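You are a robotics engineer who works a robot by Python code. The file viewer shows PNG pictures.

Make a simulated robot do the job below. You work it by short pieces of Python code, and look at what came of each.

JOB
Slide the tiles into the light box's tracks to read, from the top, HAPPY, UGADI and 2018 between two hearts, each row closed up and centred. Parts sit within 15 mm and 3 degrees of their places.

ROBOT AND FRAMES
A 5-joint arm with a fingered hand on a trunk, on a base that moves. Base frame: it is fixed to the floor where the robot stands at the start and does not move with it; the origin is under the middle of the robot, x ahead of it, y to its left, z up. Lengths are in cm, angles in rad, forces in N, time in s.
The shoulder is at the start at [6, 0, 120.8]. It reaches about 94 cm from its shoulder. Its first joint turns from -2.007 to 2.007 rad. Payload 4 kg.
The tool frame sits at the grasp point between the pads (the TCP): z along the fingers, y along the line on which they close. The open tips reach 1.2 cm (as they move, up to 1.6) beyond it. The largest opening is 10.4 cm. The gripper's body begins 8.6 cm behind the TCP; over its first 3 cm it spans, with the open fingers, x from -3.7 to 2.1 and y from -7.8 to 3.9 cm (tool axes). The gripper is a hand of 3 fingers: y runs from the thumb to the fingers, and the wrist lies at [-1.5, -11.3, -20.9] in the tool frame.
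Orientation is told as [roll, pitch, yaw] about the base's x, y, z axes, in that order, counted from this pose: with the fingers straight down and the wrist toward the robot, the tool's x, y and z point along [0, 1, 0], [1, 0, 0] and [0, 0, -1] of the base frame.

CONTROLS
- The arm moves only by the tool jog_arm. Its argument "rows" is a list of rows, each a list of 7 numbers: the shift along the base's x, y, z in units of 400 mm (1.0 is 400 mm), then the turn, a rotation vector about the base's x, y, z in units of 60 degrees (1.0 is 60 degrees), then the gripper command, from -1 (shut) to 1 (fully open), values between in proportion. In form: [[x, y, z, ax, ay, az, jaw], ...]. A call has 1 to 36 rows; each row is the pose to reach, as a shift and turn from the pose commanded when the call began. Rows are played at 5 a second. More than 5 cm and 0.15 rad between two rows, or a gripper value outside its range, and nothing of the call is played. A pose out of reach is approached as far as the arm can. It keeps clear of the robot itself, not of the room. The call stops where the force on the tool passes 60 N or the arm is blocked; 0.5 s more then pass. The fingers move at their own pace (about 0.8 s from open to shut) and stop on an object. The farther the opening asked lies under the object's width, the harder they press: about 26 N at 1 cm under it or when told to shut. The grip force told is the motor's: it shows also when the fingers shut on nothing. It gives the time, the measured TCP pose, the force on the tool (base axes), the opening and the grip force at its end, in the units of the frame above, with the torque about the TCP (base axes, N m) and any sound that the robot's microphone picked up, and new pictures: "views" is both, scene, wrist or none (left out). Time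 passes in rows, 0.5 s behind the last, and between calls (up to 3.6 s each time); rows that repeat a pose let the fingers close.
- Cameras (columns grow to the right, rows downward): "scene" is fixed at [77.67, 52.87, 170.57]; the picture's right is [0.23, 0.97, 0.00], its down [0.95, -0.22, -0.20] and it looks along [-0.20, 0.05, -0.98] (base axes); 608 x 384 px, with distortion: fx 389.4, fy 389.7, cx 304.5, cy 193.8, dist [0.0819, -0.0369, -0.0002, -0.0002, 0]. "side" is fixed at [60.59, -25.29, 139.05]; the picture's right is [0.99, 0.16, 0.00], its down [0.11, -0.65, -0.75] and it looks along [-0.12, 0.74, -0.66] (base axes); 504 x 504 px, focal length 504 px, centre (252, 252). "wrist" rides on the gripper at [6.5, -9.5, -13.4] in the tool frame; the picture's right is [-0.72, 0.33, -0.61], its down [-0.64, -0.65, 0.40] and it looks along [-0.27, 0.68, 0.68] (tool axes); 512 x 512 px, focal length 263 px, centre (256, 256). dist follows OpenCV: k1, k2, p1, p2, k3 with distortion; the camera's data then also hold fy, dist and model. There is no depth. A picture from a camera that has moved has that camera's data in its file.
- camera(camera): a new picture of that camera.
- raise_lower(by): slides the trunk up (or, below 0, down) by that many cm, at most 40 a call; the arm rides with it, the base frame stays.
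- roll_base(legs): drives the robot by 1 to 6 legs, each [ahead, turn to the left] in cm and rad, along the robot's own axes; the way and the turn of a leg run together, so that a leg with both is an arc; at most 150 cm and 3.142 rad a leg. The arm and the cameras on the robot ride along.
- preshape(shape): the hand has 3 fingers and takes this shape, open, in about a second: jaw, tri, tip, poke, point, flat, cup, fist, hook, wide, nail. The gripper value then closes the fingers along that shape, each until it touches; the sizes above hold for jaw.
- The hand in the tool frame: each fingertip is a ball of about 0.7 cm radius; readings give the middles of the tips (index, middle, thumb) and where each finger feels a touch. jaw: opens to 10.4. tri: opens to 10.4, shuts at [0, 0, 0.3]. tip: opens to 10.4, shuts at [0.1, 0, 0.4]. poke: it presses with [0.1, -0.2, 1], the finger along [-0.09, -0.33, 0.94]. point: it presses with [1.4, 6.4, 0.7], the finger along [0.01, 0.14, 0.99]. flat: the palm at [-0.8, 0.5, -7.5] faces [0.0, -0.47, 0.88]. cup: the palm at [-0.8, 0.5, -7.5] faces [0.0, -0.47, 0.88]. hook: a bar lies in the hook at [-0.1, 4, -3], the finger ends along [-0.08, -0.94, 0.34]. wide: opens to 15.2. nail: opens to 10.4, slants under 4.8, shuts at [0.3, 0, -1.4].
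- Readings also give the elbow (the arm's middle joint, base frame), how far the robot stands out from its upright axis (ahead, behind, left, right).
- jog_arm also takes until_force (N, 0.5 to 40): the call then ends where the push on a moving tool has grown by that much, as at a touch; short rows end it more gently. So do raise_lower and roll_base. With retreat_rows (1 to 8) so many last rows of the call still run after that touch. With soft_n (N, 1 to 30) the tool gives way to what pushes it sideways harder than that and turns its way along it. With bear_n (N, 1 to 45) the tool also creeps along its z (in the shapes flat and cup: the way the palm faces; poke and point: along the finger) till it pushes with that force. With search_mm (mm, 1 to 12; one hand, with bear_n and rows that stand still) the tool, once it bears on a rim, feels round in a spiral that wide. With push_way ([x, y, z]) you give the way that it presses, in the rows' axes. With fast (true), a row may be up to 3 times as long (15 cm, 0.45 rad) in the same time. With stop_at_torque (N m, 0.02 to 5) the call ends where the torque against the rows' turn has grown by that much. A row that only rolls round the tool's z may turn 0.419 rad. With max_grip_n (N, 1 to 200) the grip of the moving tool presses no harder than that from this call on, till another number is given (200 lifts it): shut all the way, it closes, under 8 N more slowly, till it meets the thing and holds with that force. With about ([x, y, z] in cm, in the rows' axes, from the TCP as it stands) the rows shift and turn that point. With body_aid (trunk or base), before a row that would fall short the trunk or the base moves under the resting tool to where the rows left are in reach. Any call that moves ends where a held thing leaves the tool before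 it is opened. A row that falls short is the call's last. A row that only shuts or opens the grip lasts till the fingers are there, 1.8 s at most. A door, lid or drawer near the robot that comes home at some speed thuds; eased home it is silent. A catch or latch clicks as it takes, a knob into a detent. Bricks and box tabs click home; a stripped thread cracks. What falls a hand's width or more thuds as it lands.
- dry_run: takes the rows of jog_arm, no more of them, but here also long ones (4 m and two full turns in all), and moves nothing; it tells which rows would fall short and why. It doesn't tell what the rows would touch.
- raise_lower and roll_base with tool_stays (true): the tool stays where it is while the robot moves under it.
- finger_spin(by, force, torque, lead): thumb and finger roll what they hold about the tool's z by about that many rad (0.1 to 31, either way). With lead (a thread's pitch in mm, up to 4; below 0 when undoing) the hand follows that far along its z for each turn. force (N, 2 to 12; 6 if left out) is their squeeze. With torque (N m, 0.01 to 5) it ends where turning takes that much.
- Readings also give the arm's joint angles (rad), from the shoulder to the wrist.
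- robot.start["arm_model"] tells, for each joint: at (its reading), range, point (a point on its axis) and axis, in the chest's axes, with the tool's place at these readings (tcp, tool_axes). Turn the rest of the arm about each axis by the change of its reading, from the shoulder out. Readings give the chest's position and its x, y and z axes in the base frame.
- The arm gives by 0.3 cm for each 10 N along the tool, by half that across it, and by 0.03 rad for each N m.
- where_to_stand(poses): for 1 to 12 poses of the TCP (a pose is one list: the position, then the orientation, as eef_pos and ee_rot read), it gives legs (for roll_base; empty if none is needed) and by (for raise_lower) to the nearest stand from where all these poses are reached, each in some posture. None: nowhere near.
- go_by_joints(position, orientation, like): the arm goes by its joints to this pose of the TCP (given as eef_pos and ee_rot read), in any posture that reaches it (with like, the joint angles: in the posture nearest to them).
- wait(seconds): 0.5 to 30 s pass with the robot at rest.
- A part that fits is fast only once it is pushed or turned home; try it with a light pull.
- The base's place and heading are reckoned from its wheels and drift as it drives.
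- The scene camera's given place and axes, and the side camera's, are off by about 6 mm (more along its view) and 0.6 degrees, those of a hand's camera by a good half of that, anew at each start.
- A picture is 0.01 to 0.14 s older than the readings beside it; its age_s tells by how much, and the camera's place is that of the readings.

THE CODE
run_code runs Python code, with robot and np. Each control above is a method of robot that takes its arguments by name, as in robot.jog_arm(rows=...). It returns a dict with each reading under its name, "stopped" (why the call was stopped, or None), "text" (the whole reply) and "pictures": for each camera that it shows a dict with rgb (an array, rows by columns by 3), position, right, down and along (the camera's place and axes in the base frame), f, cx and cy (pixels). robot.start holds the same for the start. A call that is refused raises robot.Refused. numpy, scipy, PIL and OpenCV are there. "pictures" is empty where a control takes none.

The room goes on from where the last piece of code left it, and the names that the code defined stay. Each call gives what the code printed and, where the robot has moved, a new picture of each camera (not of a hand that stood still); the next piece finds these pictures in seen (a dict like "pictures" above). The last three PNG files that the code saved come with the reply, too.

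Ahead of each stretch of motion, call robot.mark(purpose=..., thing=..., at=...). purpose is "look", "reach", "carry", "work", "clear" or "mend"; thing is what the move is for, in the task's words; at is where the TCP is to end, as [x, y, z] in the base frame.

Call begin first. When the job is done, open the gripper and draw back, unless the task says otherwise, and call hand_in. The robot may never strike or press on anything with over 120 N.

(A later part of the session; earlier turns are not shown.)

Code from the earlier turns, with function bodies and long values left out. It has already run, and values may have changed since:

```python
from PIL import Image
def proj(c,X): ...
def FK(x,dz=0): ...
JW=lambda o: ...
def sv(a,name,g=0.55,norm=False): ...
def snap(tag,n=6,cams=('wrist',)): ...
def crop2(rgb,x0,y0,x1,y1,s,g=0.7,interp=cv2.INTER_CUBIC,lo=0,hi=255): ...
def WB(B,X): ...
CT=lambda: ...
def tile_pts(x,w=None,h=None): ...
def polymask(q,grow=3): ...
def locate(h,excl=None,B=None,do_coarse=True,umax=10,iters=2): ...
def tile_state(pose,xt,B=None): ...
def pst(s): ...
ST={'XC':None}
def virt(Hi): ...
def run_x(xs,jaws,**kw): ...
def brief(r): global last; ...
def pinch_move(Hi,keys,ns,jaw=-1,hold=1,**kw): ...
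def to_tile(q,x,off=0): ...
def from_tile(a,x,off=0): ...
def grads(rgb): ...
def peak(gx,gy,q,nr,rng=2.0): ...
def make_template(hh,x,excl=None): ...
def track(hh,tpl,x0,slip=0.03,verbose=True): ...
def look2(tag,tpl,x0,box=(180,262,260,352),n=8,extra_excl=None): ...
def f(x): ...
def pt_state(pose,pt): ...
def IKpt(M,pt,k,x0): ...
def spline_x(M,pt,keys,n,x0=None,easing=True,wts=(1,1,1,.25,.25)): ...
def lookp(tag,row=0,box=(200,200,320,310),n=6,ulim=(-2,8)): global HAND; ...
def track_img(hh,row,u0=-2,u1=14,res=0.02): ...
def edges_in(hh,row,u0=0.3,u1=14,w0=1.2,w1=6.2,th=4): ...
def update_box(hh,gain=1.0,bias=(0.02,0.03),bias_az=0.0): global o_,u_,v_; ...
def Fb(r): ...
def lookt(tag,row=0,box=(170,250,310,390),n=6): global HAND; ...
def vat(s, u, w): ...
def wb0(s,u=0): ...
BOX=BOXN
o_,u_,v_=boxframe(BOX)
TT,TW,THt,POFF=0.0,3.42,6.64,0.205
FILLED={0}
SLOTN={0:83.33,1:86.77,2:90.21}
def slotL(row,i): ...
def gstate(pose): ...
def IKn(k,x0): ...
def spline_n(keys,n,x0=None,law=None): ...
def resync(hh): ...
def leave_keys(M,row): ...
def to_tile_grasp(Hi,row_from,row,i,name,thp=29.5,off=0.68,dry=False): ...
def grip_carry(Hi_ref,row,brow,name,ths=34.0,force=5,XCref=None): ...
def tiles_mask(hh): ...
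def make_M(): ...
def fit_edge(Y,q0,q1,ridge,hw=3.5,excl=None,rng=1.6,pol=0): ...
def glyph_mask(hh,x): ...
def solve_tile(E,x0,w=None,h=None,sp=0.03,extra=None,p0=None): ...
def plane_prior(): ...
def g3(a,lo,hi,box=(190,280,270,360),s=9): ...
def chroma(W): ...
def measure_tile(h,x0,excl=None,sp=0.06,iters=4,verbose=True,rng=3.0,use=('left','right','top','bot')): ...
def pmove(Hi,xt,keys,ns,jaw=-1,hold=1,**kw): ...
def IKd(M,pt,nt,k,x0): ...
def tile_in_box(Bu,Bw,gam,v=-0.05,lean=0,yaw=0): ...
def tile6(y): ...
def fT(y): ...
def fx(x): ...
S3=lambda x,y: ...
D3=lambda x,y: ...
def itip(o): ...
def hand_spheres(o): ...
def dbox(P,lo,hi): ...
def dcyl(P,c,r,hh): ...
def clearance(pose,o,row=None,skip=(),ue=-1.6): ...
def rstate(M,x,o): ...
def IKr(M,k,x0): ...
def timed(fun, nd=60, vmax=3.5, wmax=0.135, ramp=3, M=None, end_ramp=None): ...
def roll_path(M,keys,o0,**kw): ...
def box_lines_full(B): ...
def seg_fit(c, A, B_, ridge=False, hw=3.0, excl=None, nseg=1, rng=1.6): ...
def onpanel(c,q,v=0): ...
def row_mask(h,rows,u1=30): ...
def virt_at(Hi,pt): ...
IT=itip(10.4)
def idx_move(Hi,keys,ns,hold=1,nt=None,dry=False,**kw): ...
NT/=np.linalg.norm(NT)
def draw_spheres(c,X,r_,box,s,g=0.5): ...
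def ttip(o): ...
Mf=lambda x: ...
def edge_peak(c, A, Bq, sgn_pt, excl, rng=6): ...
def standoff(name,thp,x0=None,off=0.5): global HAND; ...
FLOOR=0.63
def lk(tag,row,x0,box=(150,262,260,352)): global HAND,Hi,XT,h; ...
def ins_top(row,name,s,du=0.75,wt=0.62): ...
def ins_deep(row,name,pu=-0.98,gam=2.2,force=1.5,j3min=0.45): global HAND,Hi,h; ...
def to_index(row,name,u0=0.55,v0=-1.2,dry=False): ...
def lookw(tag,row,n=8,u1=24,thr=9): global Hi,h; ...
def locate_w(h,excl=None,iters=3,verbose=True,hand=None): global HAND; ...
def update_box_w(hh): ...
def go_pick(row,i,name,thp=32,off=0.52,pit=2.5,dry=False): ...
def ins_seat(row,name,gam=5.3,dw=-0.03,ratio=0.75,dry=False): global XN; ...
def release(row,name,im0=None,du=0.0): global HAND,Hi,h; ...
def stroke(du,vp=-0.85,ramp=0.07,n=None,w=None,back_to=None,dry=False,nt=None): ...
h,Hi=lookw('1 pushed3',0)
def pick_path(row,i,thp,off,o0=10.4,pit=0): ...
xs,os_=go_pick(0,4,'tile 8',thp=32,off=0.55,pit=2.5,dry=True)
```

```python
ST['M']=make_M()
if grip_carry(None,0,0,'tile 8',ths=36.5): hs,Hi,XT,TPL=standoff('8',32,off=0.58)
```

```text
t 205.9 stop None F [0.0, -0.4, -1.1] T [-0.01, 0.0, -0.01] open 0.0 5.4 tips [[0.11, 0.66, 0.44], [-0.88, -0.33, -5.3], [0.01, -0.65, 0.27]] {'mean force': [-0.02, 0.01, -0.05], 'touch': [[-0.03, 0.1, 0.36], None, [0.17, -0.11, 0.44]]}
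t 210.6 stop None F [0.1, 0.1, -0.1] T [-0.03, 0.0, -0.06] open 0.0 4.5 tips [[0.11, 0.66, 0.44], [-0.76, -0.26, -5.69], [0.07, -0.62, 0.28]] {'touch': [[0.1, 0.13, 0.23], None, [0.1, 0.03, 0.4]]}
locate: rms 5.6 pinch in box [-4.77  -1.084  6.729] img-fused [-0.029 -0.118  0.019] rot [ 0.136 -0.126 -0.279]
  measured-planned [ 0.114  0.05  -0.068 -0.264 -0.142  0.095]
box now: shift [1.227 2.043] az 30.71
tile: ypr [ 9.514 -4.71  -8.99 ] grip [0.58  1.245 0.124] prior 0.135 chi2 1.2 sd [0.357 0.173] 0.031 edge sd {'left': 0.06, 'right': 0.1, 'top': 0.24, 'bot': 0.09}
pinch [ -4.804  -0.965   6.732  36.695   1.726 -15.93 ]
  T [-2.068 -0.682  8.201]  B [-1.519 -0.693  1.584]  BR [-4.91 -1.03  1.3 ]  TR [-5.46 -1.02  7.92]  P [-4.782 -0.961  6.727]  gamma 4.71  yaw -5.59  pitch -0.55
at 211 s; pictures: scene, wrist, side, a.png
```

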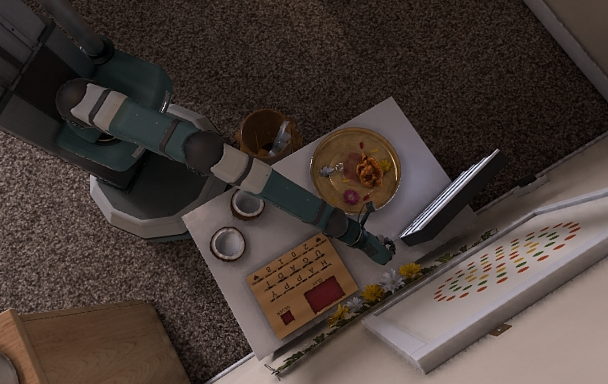

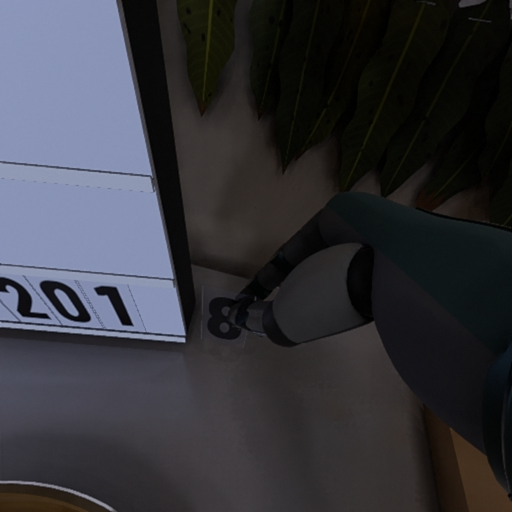

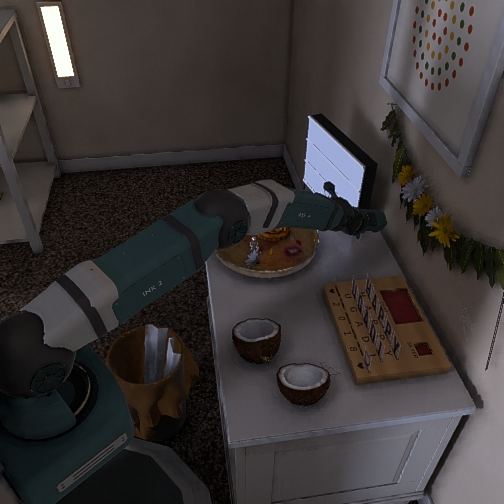

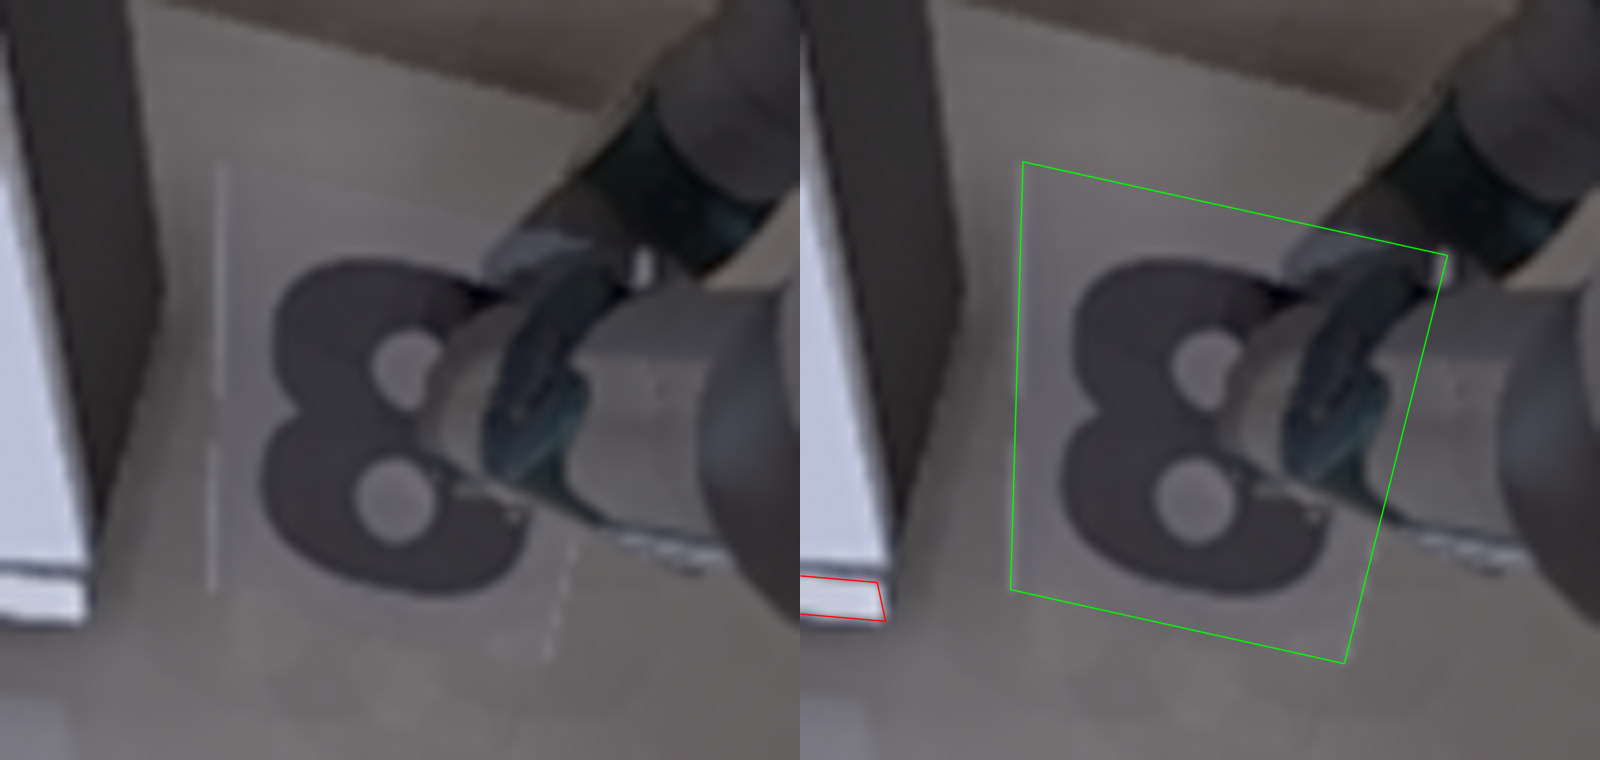

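```python
ins_seat(0,'8',dry=True)
```

```text
natural yaw -3.7 pitch 2.8, press to B.v 0.37 hand [ 37.818   4.527 -14.348] j3 0.7667549590696663
  T [-1.091 -0.679  7.736]  B [-0.5  -0.36  1.13]  BR [-3.9  -0.61  0.81]  TR [-4.49 -0.93  7.42]  P [-3.801 -0.824  6.235]  gamma 5.3  yaw -4.14  pitch 2.37
[0.022 1.315 0.833 0.043 0.853] [15.828 37.977  4.478]
  T [-0.393 -0.569  7.666]  B [ 0.2  -0.25  1.06]  BR [-3.2  -0.47  0.74]  TR [-3.79 -0.79  7.35]  P [-3.104 -0.694  6.165]  gamma 5.3  yaw -3.72  pitch 2.41
[0.015 1.336 0.793 0.061 0.853] [16.243 37.984  4.516]
  T [-0.293  0.048  7.636]  B [0.3   0.367 1.03 ]  BR [-3.1   0.14  0.71]  TR [-3.69 -0.18  7.32]  P [-3.003 -0.081  6.135]  gamma 5.3  yaw -3.82  pitch 2.4
[0.017 1.367 0.729 0.094 0.853] [16.144 37.982  4.507]
  T [-0.263  0.048  7.236]  B [0.33  0.367 0.63 ]  BR [-3.07  0.14  0.31]  TR [-3.66 -0.18  6.92]  P [-2.973 -0.08   5.735]  gamma 5.3  yaw -3.8  pitch 2.4
[0.016 1.378 0.72  0.092 0.853] [16.163 37.982  4.508]
every row is in reach
fingertips at the last pose, as now bent (base frame): [[73.3, 82.7, 56.5], [73.4, 78.1, 60.7], [72.2, 82.3, 56.5]]
at 211 s; pictures: scene, wrist, side
```

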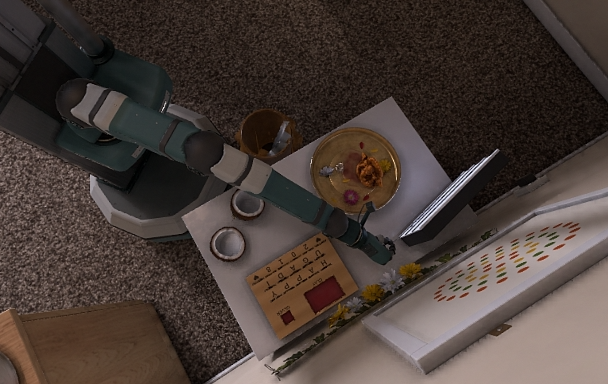

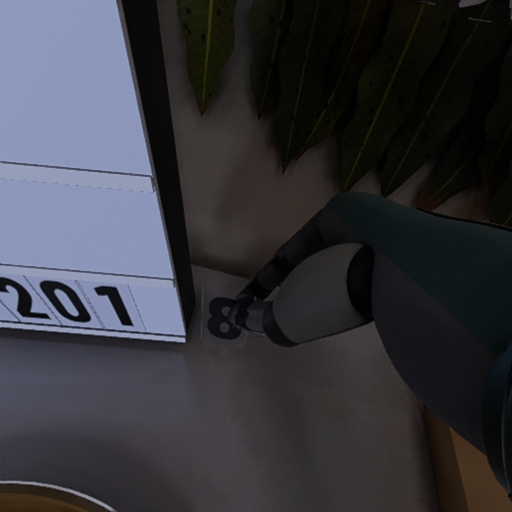

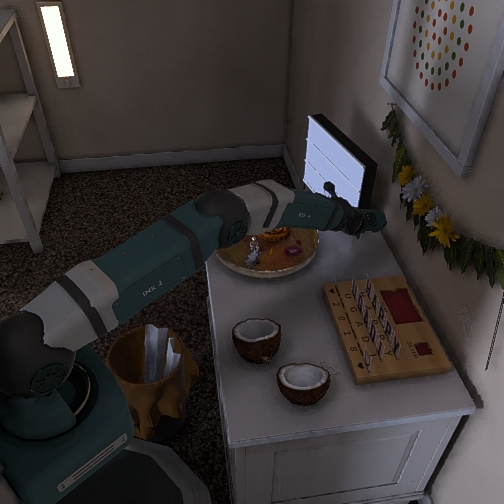

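```python
s=ins_seat(0,'8')
```

```text
natural yaw -3.7 pitch 2.8, press to B.v 0.37 hand [ 37.818   4.527 -14.348] j3 0.7667549590696663
t 213.1 stop None F [0.5, 0.2, 1.0] T [0.04, -0.05, -0.02] open 0.0 4.9 tips [[0.11, 0.66, 0.44], [-0.76, -0.26, -5.69], [0.07, -0.62, 0.28]] {'touch': [[0.03, 0.07, 0.34], None, [0.03, -0.02, 0.44]]}
planned:
  T [-0.263  0.048  7.236]  B [0.33  0.367 0.63 ]  BR [-3.07  0.14  0.31]  TR [-3.66 -0.18  6.92]  P [-2.973 -0.08   5.735]  gamma 5.3  yaw -3.8  pitch 2.4
locate: rms 6.6 pinch in box [-2.986 -0.31   5.736] img-fused [ 0.15  -0.029 -0.022] rot [ 0.023 -0.087 -0.002]
track: ypr [10.314 -7.199 -8.522] grip [0.575 1.261 0.129] n 126 / 148 rms px 0.11 [('left', 1, [-0.3, -0.0]), ('left', 5, [0.4, -0.3]), ('right', 0, [0.0, 0.0]), ('top', 0, [0.1, -0.1]), ('top', 5, [-0.2, -0.0])]
  T [-0.284 -0.058  7.264]  B [ 0.352 -0.022  0.655]  P [-2.992 -0.181  5.736]  gamma 5.51  yaw -2.63  pitch 0.05
  natural:
  T [-0.28  -0.055  7.234]  B [0.296 0.248 0.626]  P [-2.995 -0.187  5.741]  gamma 5.15  yaw -3.81  pitch 2.27
  wb0 0.621 F [-0.083  0.532  1.   ] hand [ 37.644   4.422 -14.433]
at 213 s; pictures: scene, wrist, side, a.png
```

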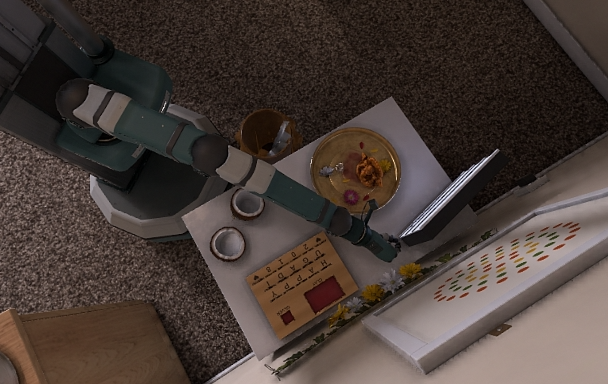

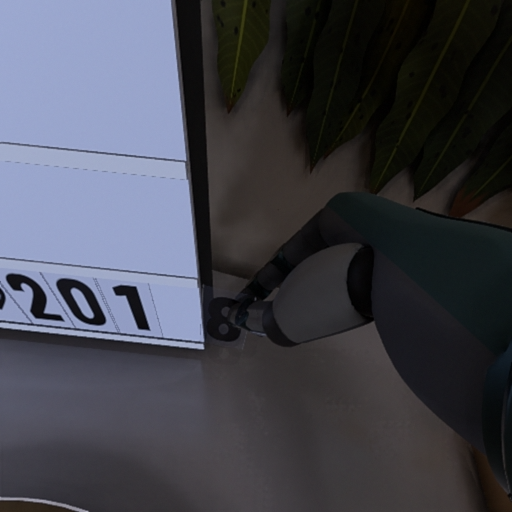

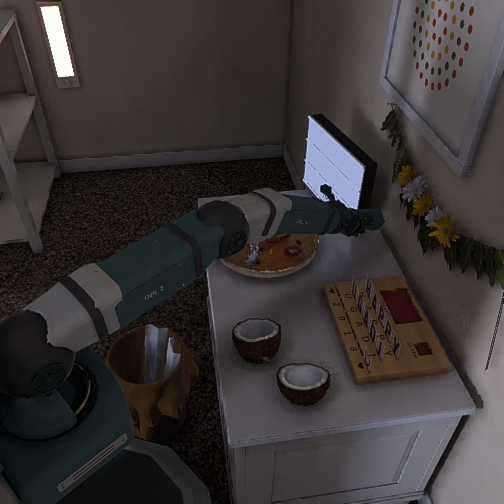

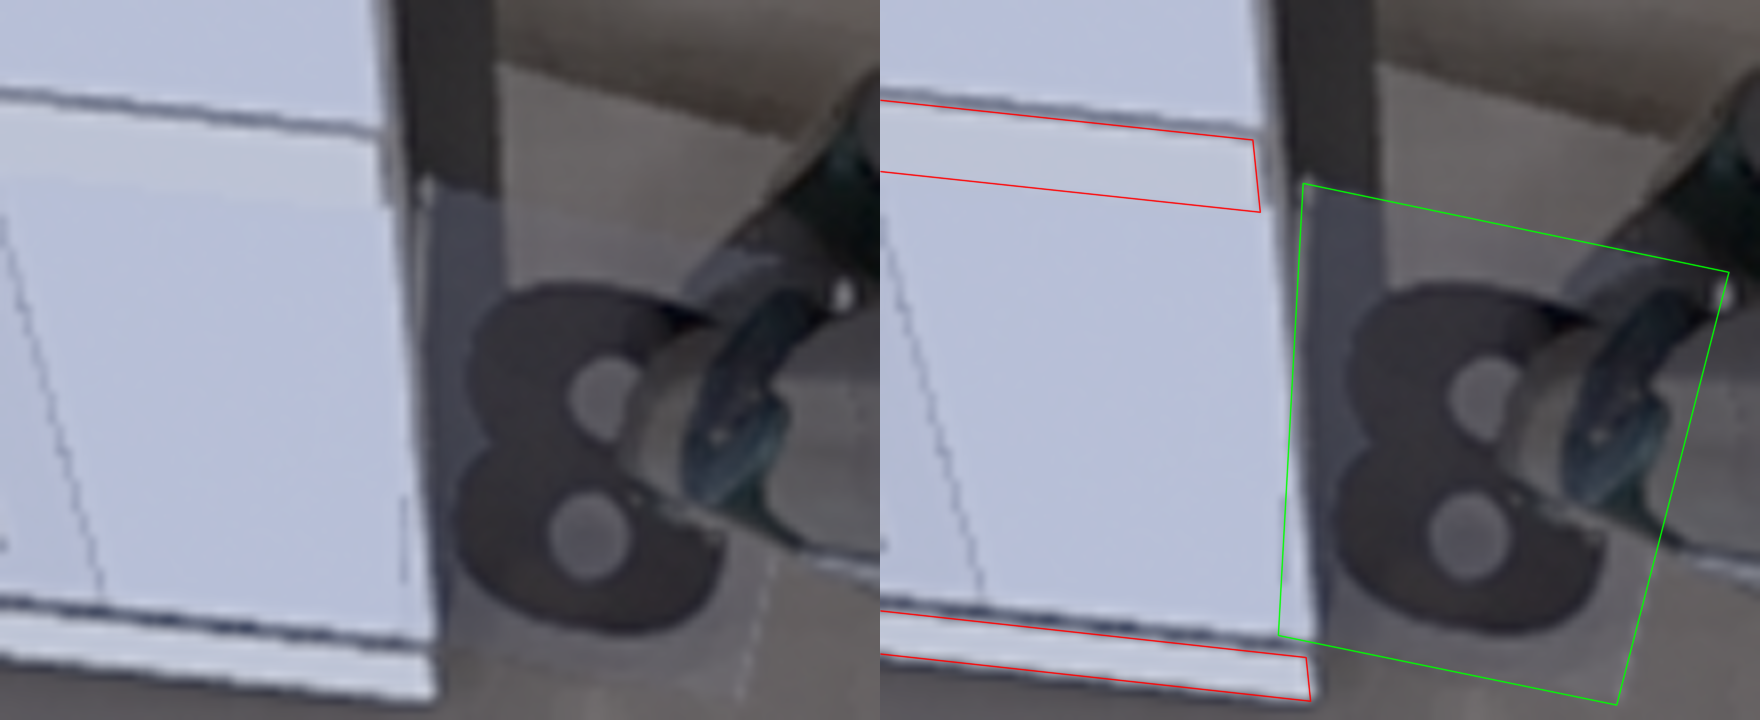

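```python
s=ins_top(0,'8',s,wt=0.65)
```

```text
t 214.1 stop None F [0.8, -1.4, 1.1] T [0.0, 0.0, 0.03] open 0.0 4.8 tips [[0.11, 0.66, 0.44], [-0.76, -0.26, -5.69], [0.07, -0.62, 0.28]] {'touch': [[0.07, 0.08, 0.28], None, [0.15, 0.07, 0.42]]}
planned P: [ -2.242  -0.187   5.808  37.644   4.422 -13.966]
locate: rms 6.9 pinch in box [-2.228 -0.232  5.848] img-fused [0.167 0.021 0.073] rot [-0.017 -0.041 -0.073]
track: ypr [10.215 -6.993 -9.868] grip [0.605 1.233 0.128] n 93 / 148 rms px 0.23 [('left', 1, [-0.1, 0.4]), ('right', 0, [0.0, 0.0]), ('top', 0, [-0.0, -0.2]), ('top', 5, [0.3, 0.1]), ('bot', 0, [-0.1, 0.1])]
  T [0.478 0.014 7.29 ]  B [0.977 0.055 0.669]  P [-2.234 -0.104  5.849]  gamma 4.32  yaw -2.56  pitch 0.16
  natural:
  T [0.475 0.014 7.353]  B [1.069 0.309 0.746]  P [-2.236 -0.109  5.853]  gamma 5.29  yaw -3.59  pitch 2.21
  wb0 0.595 F [-1.612 -0.027  1.1  ] hand [ 37.77    4.33  -14.223]
at 214 s; pictures: scene, wrist, side, a.png
```

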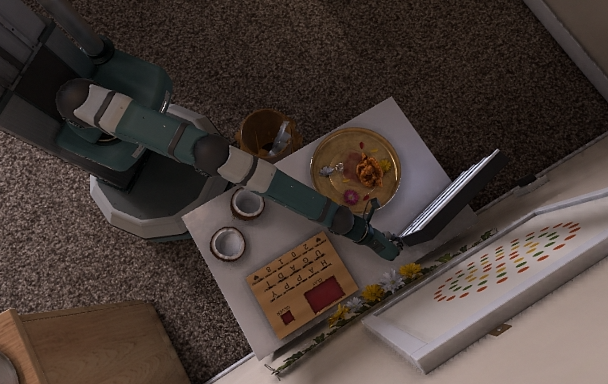

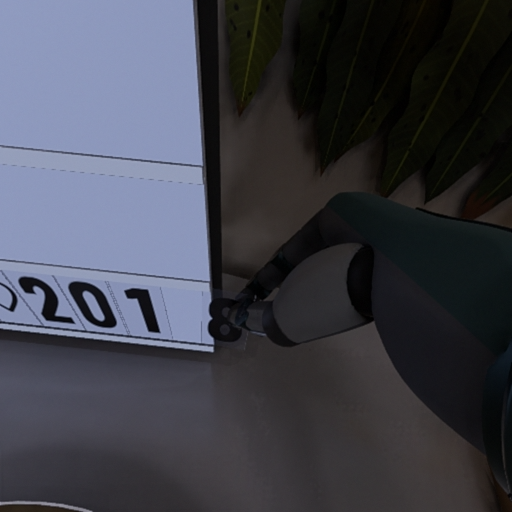

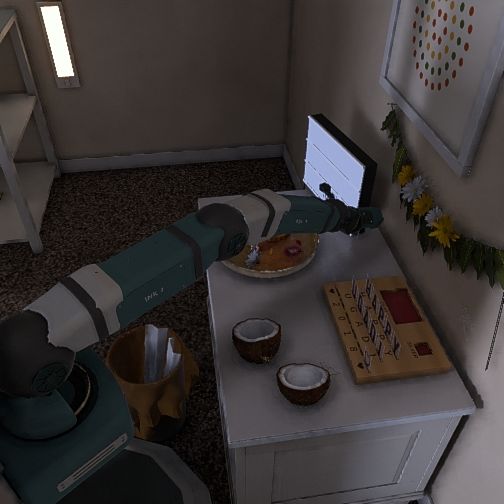

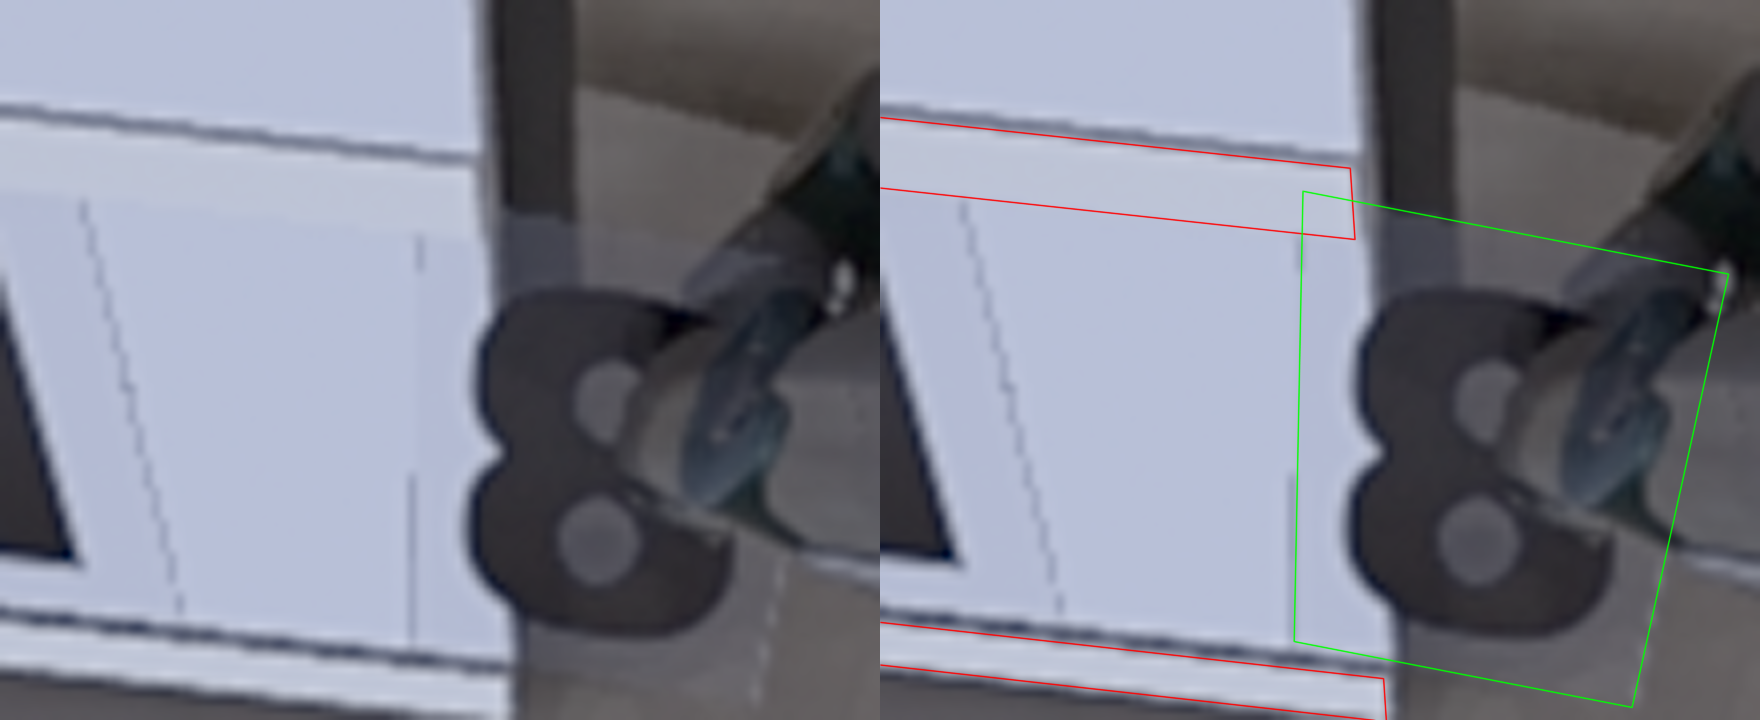

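```python
print(FLOOR,THt,POFF)
im0=ins_deep(0,'8',pu=-0.93,gam=2.6); sv(im0,'b.png')
XT2=track(h,TPL,XT); pst(tile_state(Hi,XT2)); print(Fb(last))
```

```text
0.63 6.64 0.205
pitch 4.330367239367269 -> 4.330367239367269
t 215.8 stop None F [0.2, 0.3, 1.0] T [-0.01, 0.07, 0.04] open 0.0 1.7 tips [[0.12, 0.49, 0.43], [-0.82, -0.26, -5.01], [-0.06, -0.82, 0.4]] {'touch': [[0.09, -0.07, 0.35], None, [0.13, -0.29, 0.41]]}
planned P: [ -0.93   -0.11    6.039  35.081   4.33  -11.577]
locate: rms 7.0 pinch in box [-0.9   -0.158  6.009] img-fused [0.175 0.067 0.026] rot [-0.02  -0.072 -0.003]
P [ -0.924  -0.037   6.019  34.996   4.453 -11.401]
track: ypr [  6.37   -5.452 -13.579] grip [0.475 1.043 0.109] n 121 / 148 rms px 0.37 [('left', 1, [0.3, 0.8]), ('right', 0, [-0.4, 0.1])]
  T [2.06  0.152 6.965]  B [1.859 0.192 0.328]  BR [-1.55 -0.05  0.43]  TR [-1.35 -0.09  7.07]  P [-0.908 -0.049  6.01 ]  gamma -1.7  yaw -4.04  pitch 0.47
[0.156 0.325 1.   ]
at 216 s; pictures: scene, wrist, side, b.png
```

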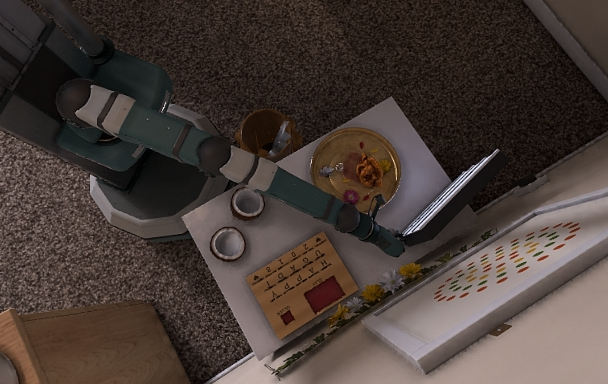

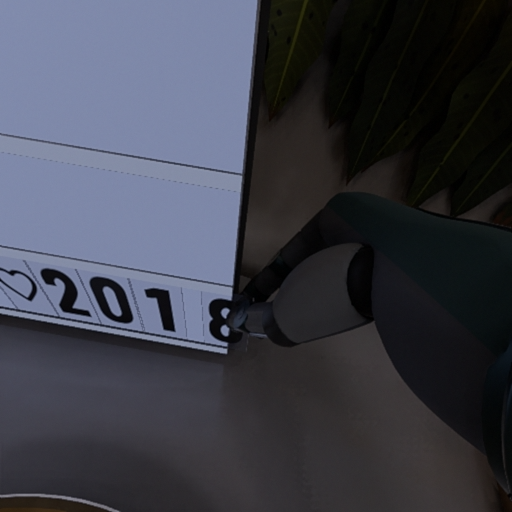

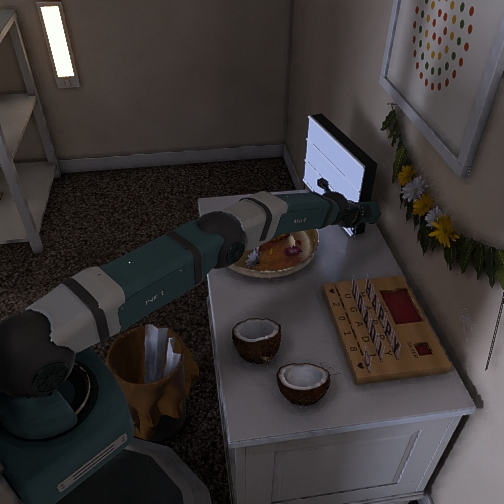

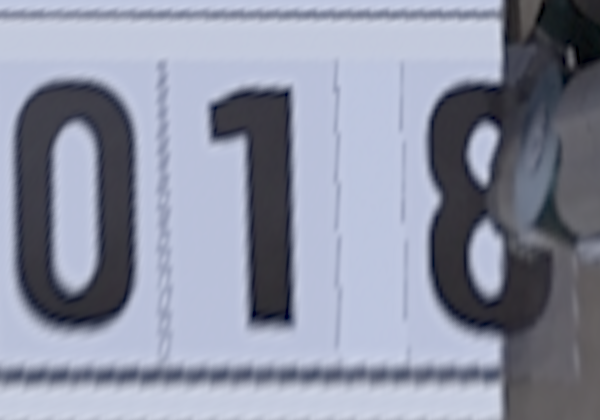

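```python
for t in last['fingertips']: print(WB(BOX,Hi[0]+Hi[1]@np.array(t)))
print(clearance(Hi,0.0)[:4]); print(ST['XC'])
Image.fromarray(crop2(h['w']['rgb'],190,270,280,370,9,0.5)).save('a.png')
```

```text
[-0.969  0.296  6.048]
[-4.574 -1.504  9.896]
[-0.873 -1.011  5.868]
[(0.21, 'panel', 'itip'), (0.74, 'lips', 'ttip'), (2.01, 'leaves', 'mPIP'), (5.22, 'table', 'ttip')]
[-0.006  1.449  0.547  0.221  0.806]
at 216 s; pictures: a.png
```

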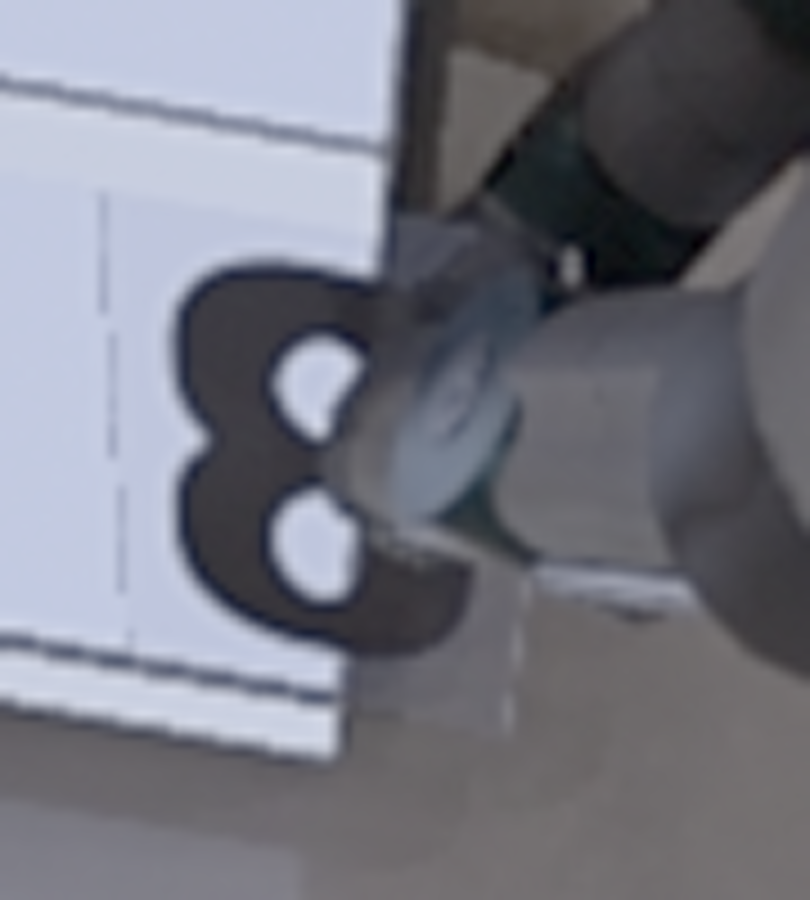

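```python
release(0,'tile 8',im0,du=0.1)
```

```text
t 217.4 stop None F [-0.6, 0.2, 0.5] T [0.03, 0.03, 0.0] open 1.01 0.2 tips [[0.05, 1.07, 0.43], [-0.75, -0.35, -4.66], [0.0, -1.23, 0.33]] {'mean force': [0.48, -0.28, -0.01]}
locate: rms 6.9 pinch in box [-0.868 -0.04   6.016] img-fused [0.078 0.262 0.006] rot [-0.092 -0.086  0.221]
[ -0.868  -0.04    6.016  34.955   4.48  -11.124]
at 217 s; pictures: scene, wrist, side, b.png
```

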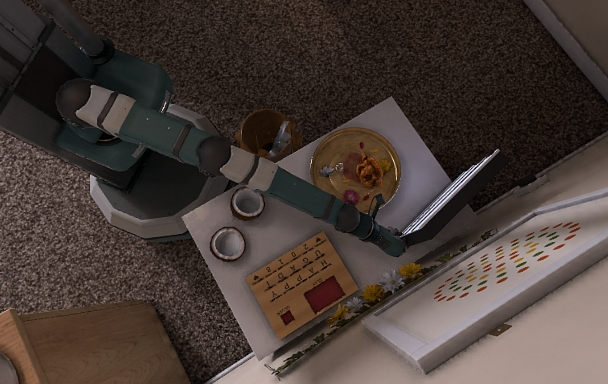

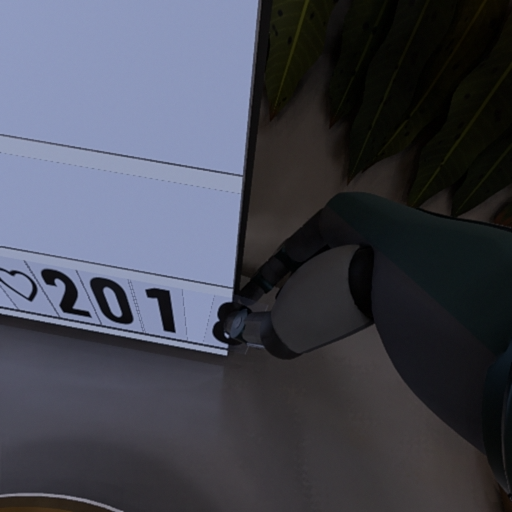

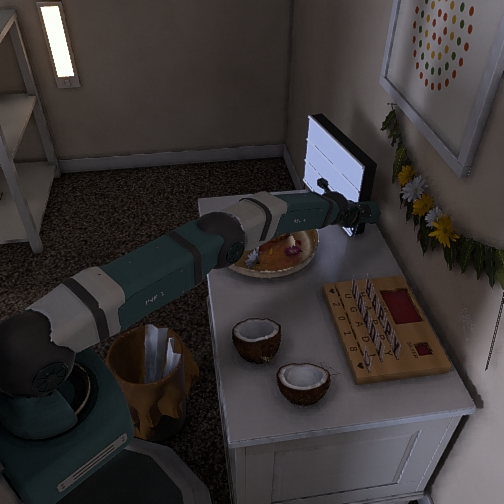

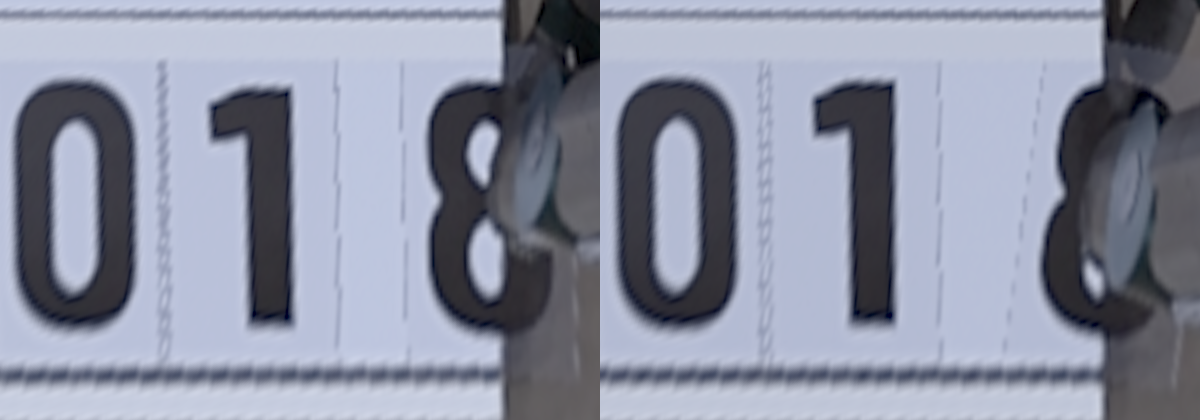

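```python
h0=h; h=snap('8 released b',10); Hi=locate(h,row_mask(h,FILLED)|polymask(proj(CT(),tile_pts(XT)[0]),7))
sv(np.hstack([track_img(h0,0,-3,6,0.012),track_img(h,0,-3,6,0.012)]),'b.png')
Image.fromarray(np.hstack([crop2(hh['w']['rgb'],190,270,290,380,8,0.5) for hh in (h0,h)])).save('a.png')
```

```text
locate: rms 6.9 pinch in box [-0.868 -0.039  6.016] img-fused [0.078 0.262 0.006] rot [-0.094 -0.087  0.222]
at 217 s; pictures: b.png, a.png
```

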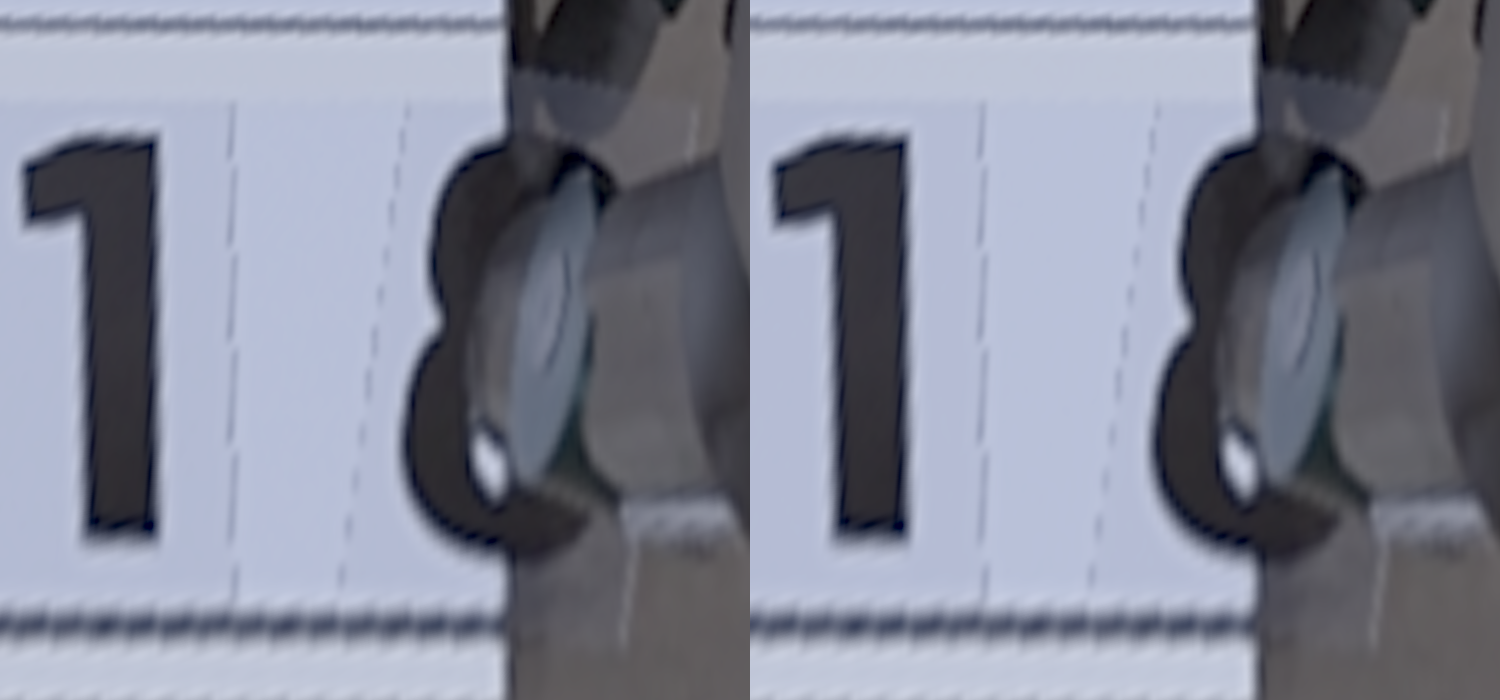

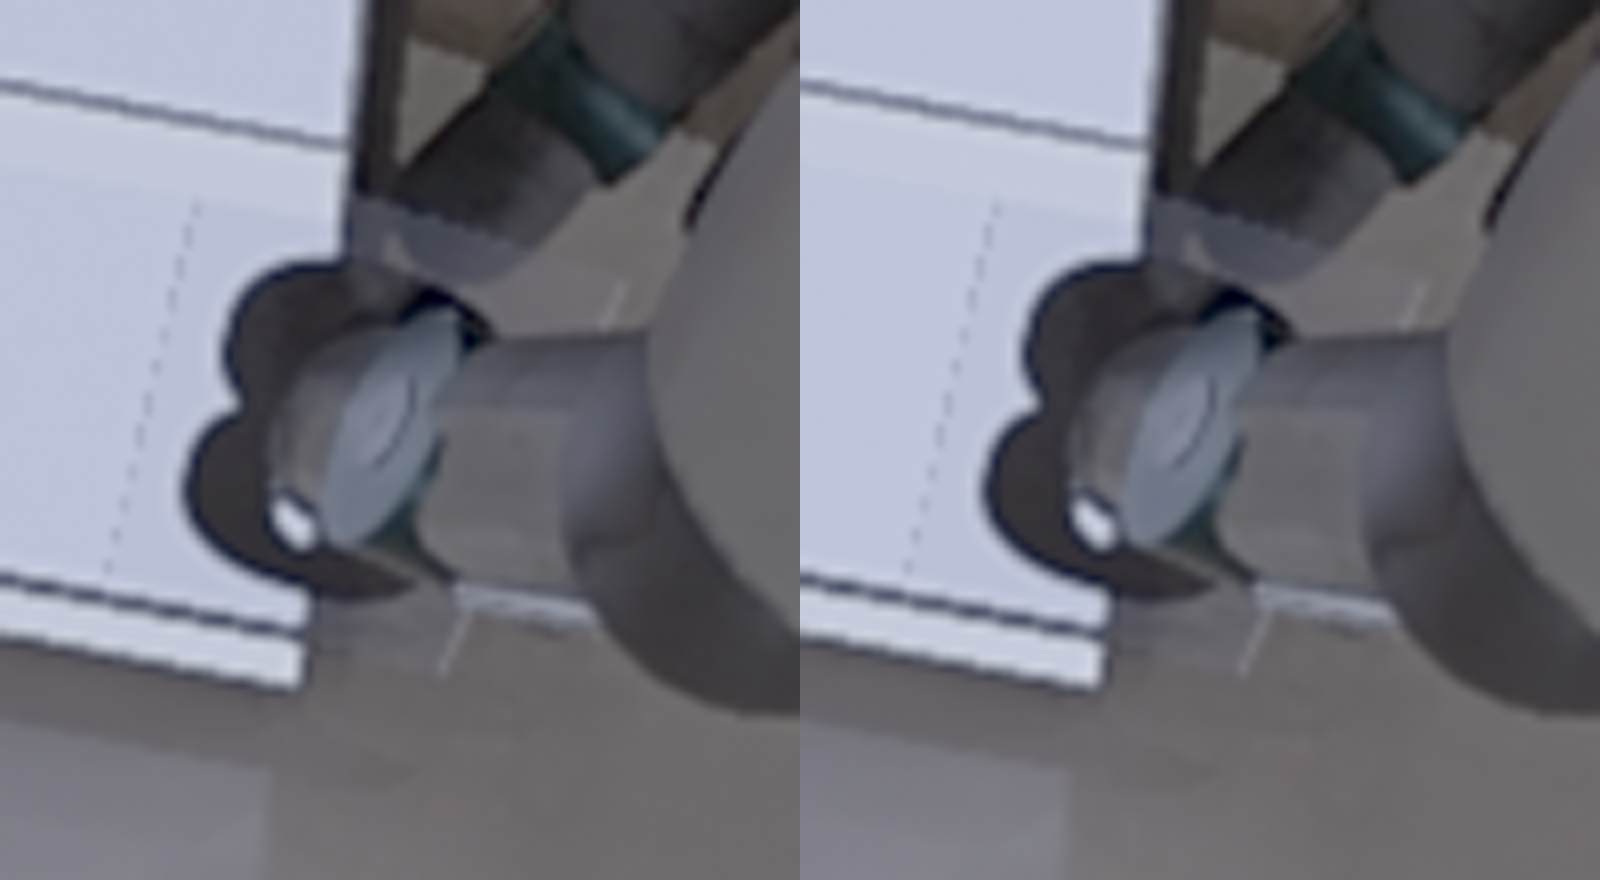

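```python
def to_index(row,name,u0=0.3,v0=-1.25,dry=False,lean=0.0,w=4.4):
    M=virt(Hi); z=7.16*row; k0=rstate(M,ST['XC'],0.8)
    xd,e=IKd(M,IT,NT,np.array([u0,v0,w+z]),np.array([0,1.3,0.8,0.2,-1.4])); kd=rstate(M,xd,10.4); assert e<0.01
    J=lambda f:k0[4]+(kd[4]-k0[4])*f; F_=lambda f:k0[3]+(kd[3]-k0[3])*f; a=lean
    keys=[(k0[0]-1.1-.2*a,k0[1]+0.25,k0[2]+0.8+.2*a,k0[3],J(0.02),2.2),(-3.2-.6*a,0.2,z+7.8+.4*a,F_(.1),J(.17),4.0),(-2.7-.5*a,-1.9,z+7.6+.4*a,F_(.4),J(.48),7.0),(-0.9-.1*a,-2.1,z+w+1.3,F_(.8),J(.8),10),kd]
    xs,os_=roll_path(M,keys,0.8,ramp=2,end_ramp=4)
    cl=[clearance(M(x),o_r,row,ue=-1.4-a)[0] for x,o_r in zip(xs,os_)]; print(len(xs),'rows',cl)
    if dry: return xs,os_
    robot.mark(purpose='reach',thing=name,at=[float(v) for v in FK(xs[-1])[0]])
    run_x(xs,[JW(o_r) for o_r in os_])
xs,os_=to_index(0,'tile 8',u0=0.2,lean=1.0,dry=True)
M=virt(Hi)
for x,o_r in zip(xs,os_): p,R=M(x); print(WB(BOX,p+R@itip(o_r)),WB(BOX,p+R@ttip(o_r)),round(o_r,1))
for uu in (4.5,5,5.5,6,6.5):
    print(uu,IKd(M,IT,NT,np.array([uu,-0.8,4.4]),xs[-1]))
```

```text
21 rows [(0.26, 'tile', 'itip'), (0.38, 'tile', 'itip'), (0.68, 'tile', 'itip'), (0.88, 'tile', 'itip'), (0.84, 'tile', 'itip'), (0.81, 'tile', 'itip'), (0.89, 'tile', 'itip'), (1.04, 'tile', 'itip'), (1.16, 'tile', 'itip'), (1.16, 'tile', 'itip'), (1.07, 'tile', 'itip'), (1.03, 'tile', 'itip'), (1.06, 'tile', 'itip'), (1.09, 'tile', 'itip'), (1.1, 'tile', 'itip'), (1.07, 'tile', 'itip'), (0.88, 'tile', 'itip'), (0.63, 'tile', 'itip'), (0.42, 'tile', 'itip'), (0.3, 'tile', 'itip'), (0.27, 'tile', 'itip')]
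[-1.847  1.011  6.61 ] [-1.304 -1.696  6.297] 1.6
[-2.979  0.958  7.514] [-2.458 -3.041  6.887] 2.8
[-3.552  0.604  7.991] [-3.431 -4.017  7.044] 3.4
[-3.797  0.237  8.198] [-4.231 -4.872  6.952] 3.9
[-3.777 -0.159  8.193] [-4.916 -5.737  6.666] 4.5
[-3.706 -0.625  8.173] [-5.675 -6.542  6.425] 5.1
[-3.599 -1.094  8.14 ] [-6.501 -7.22   6.252] 5.6
[-3.465 -1.508  8.097] [-7.377 -7.712  6.165] 6.1
[-3.311 -1.805  8.042] [-8.289 -7.961  6.18 ] 6.6
[-3.135 -1.921  7.965] [-9.218 -7.912  6.297] 7.2
[-2.852 -1.978  7.727] [-10.097  -7.713   6.387] 7.8
[-2.468 -2.025  7.332] [-10.884  -7.377   6.477] 8.4
[-2.026 -2.062  6.845] [-11.53   -6.868   6.641] 9.0
[-1.572 -2.087  6.333] [-11.976  -6.179   6.935] 9.5
[-1.151 -2.099  5.863] [-12.163  -5.331   7.389] 9.9
[-0.792 -2.066  5.477] [-12.02   -4.337   7.977] 10.1
[-0.451 -1.881  5.11 ] [-11.645  -3.195   8.616] 10.3
[-0.161 -1.628  4.796] [-11.155  -2.142   9.197] 10.3
[ 0.041 -1.421  4.575] [-10.712  -1.393   9.613] 10.4
[ 0.16  -1.293  4.444] [-10.408  -0.955   9.859] 10.4
[ 0.2  -1.25  4.4 ] [-10.3    -0.812   9.94 ] 10.4
4.5 (array([-0.1  ,  1.463,  0.462,  0.363, -1.618]), np.float64(2.71506410556989e-10))
5 (array([-0.105,  1.489,  0.412,  0.384, -1.611]), np.float64(6.989240652404999e-11))
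5.5 (array([-0.109,  1.524,  0.344,  0.414, -1.604]), np.float64(3.6196241618104676e-13))
6 (array([-0.114,  1.592,  0.215,  0.47 , -1.595]), np.float64(0.02071967197418617))
6.5 (array([-0.119,  1.596,  0.215,  0.452, -1.582]), np.float64(0.10280677694659104))
at 217 s; pictures: none, as the robot has not moved
```

```python
to_index(0,'tile 8',u0=0.15,lean=1.0); h,Hi=lookw('8 idx',0)
```

```text
21 rows [(0.26, 'tile', 'itip'), (0.38, 'tile', 'itip'), (0.68, 'tile', 'itip'), (0.88, 'tile', 'itip'), (0.84, 'tile', 'itip'), (0.81, 'tile', 'itip'), (0.89, 'tile', 'itip'), (1.04, 'tile', 'itip'), (1.16, 'tile', 'itip'), (1.16, 'tile', 'itip'), (1.07, 'tile', 'itip'), (1.03, 'tile', 'itip'), (1.06, 'tile', 'itip'), (1.09, 'tile', 'itip'), (1.1, 'tile', 'itip'), (1.07, 'tile', 'itip'), (0.88, 'tile', 'itip'), (0.63, 'tile', 'itip'), (0.42, 'tile', 'itip'), (0.3, 'tile', 'itip'), (0.26, 'tile', 'itip')]
t 221.8 stop None F [-0.2, -0.2, -1.1] T [0.0, 0.02, -0.02] open 9.92 0.1 tips [[-0.04, 5.9, 0.21], [-0.75, -0.35, -4.66], [-0.06, -5.89, 0.2]] {}
locate_w: tip [ 0.301 -1.298  4.377] (edges only -1.37 ) img-fused [ 0.138  0.194 -0.058] dz -0.10 rot [ 0.048 -0.224  0.063] rms 5.8 n 13
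edges [(1.89, 15.1), (3.23, 18.9), (6.73, 13.8), (10.21, 21.6), (13.69, 18.5), (17.11, 11.9)] F [-0.07  -0.274 -1.1  ] touch None
at 222 s; pictures: scene, wrist, side, b.png
```

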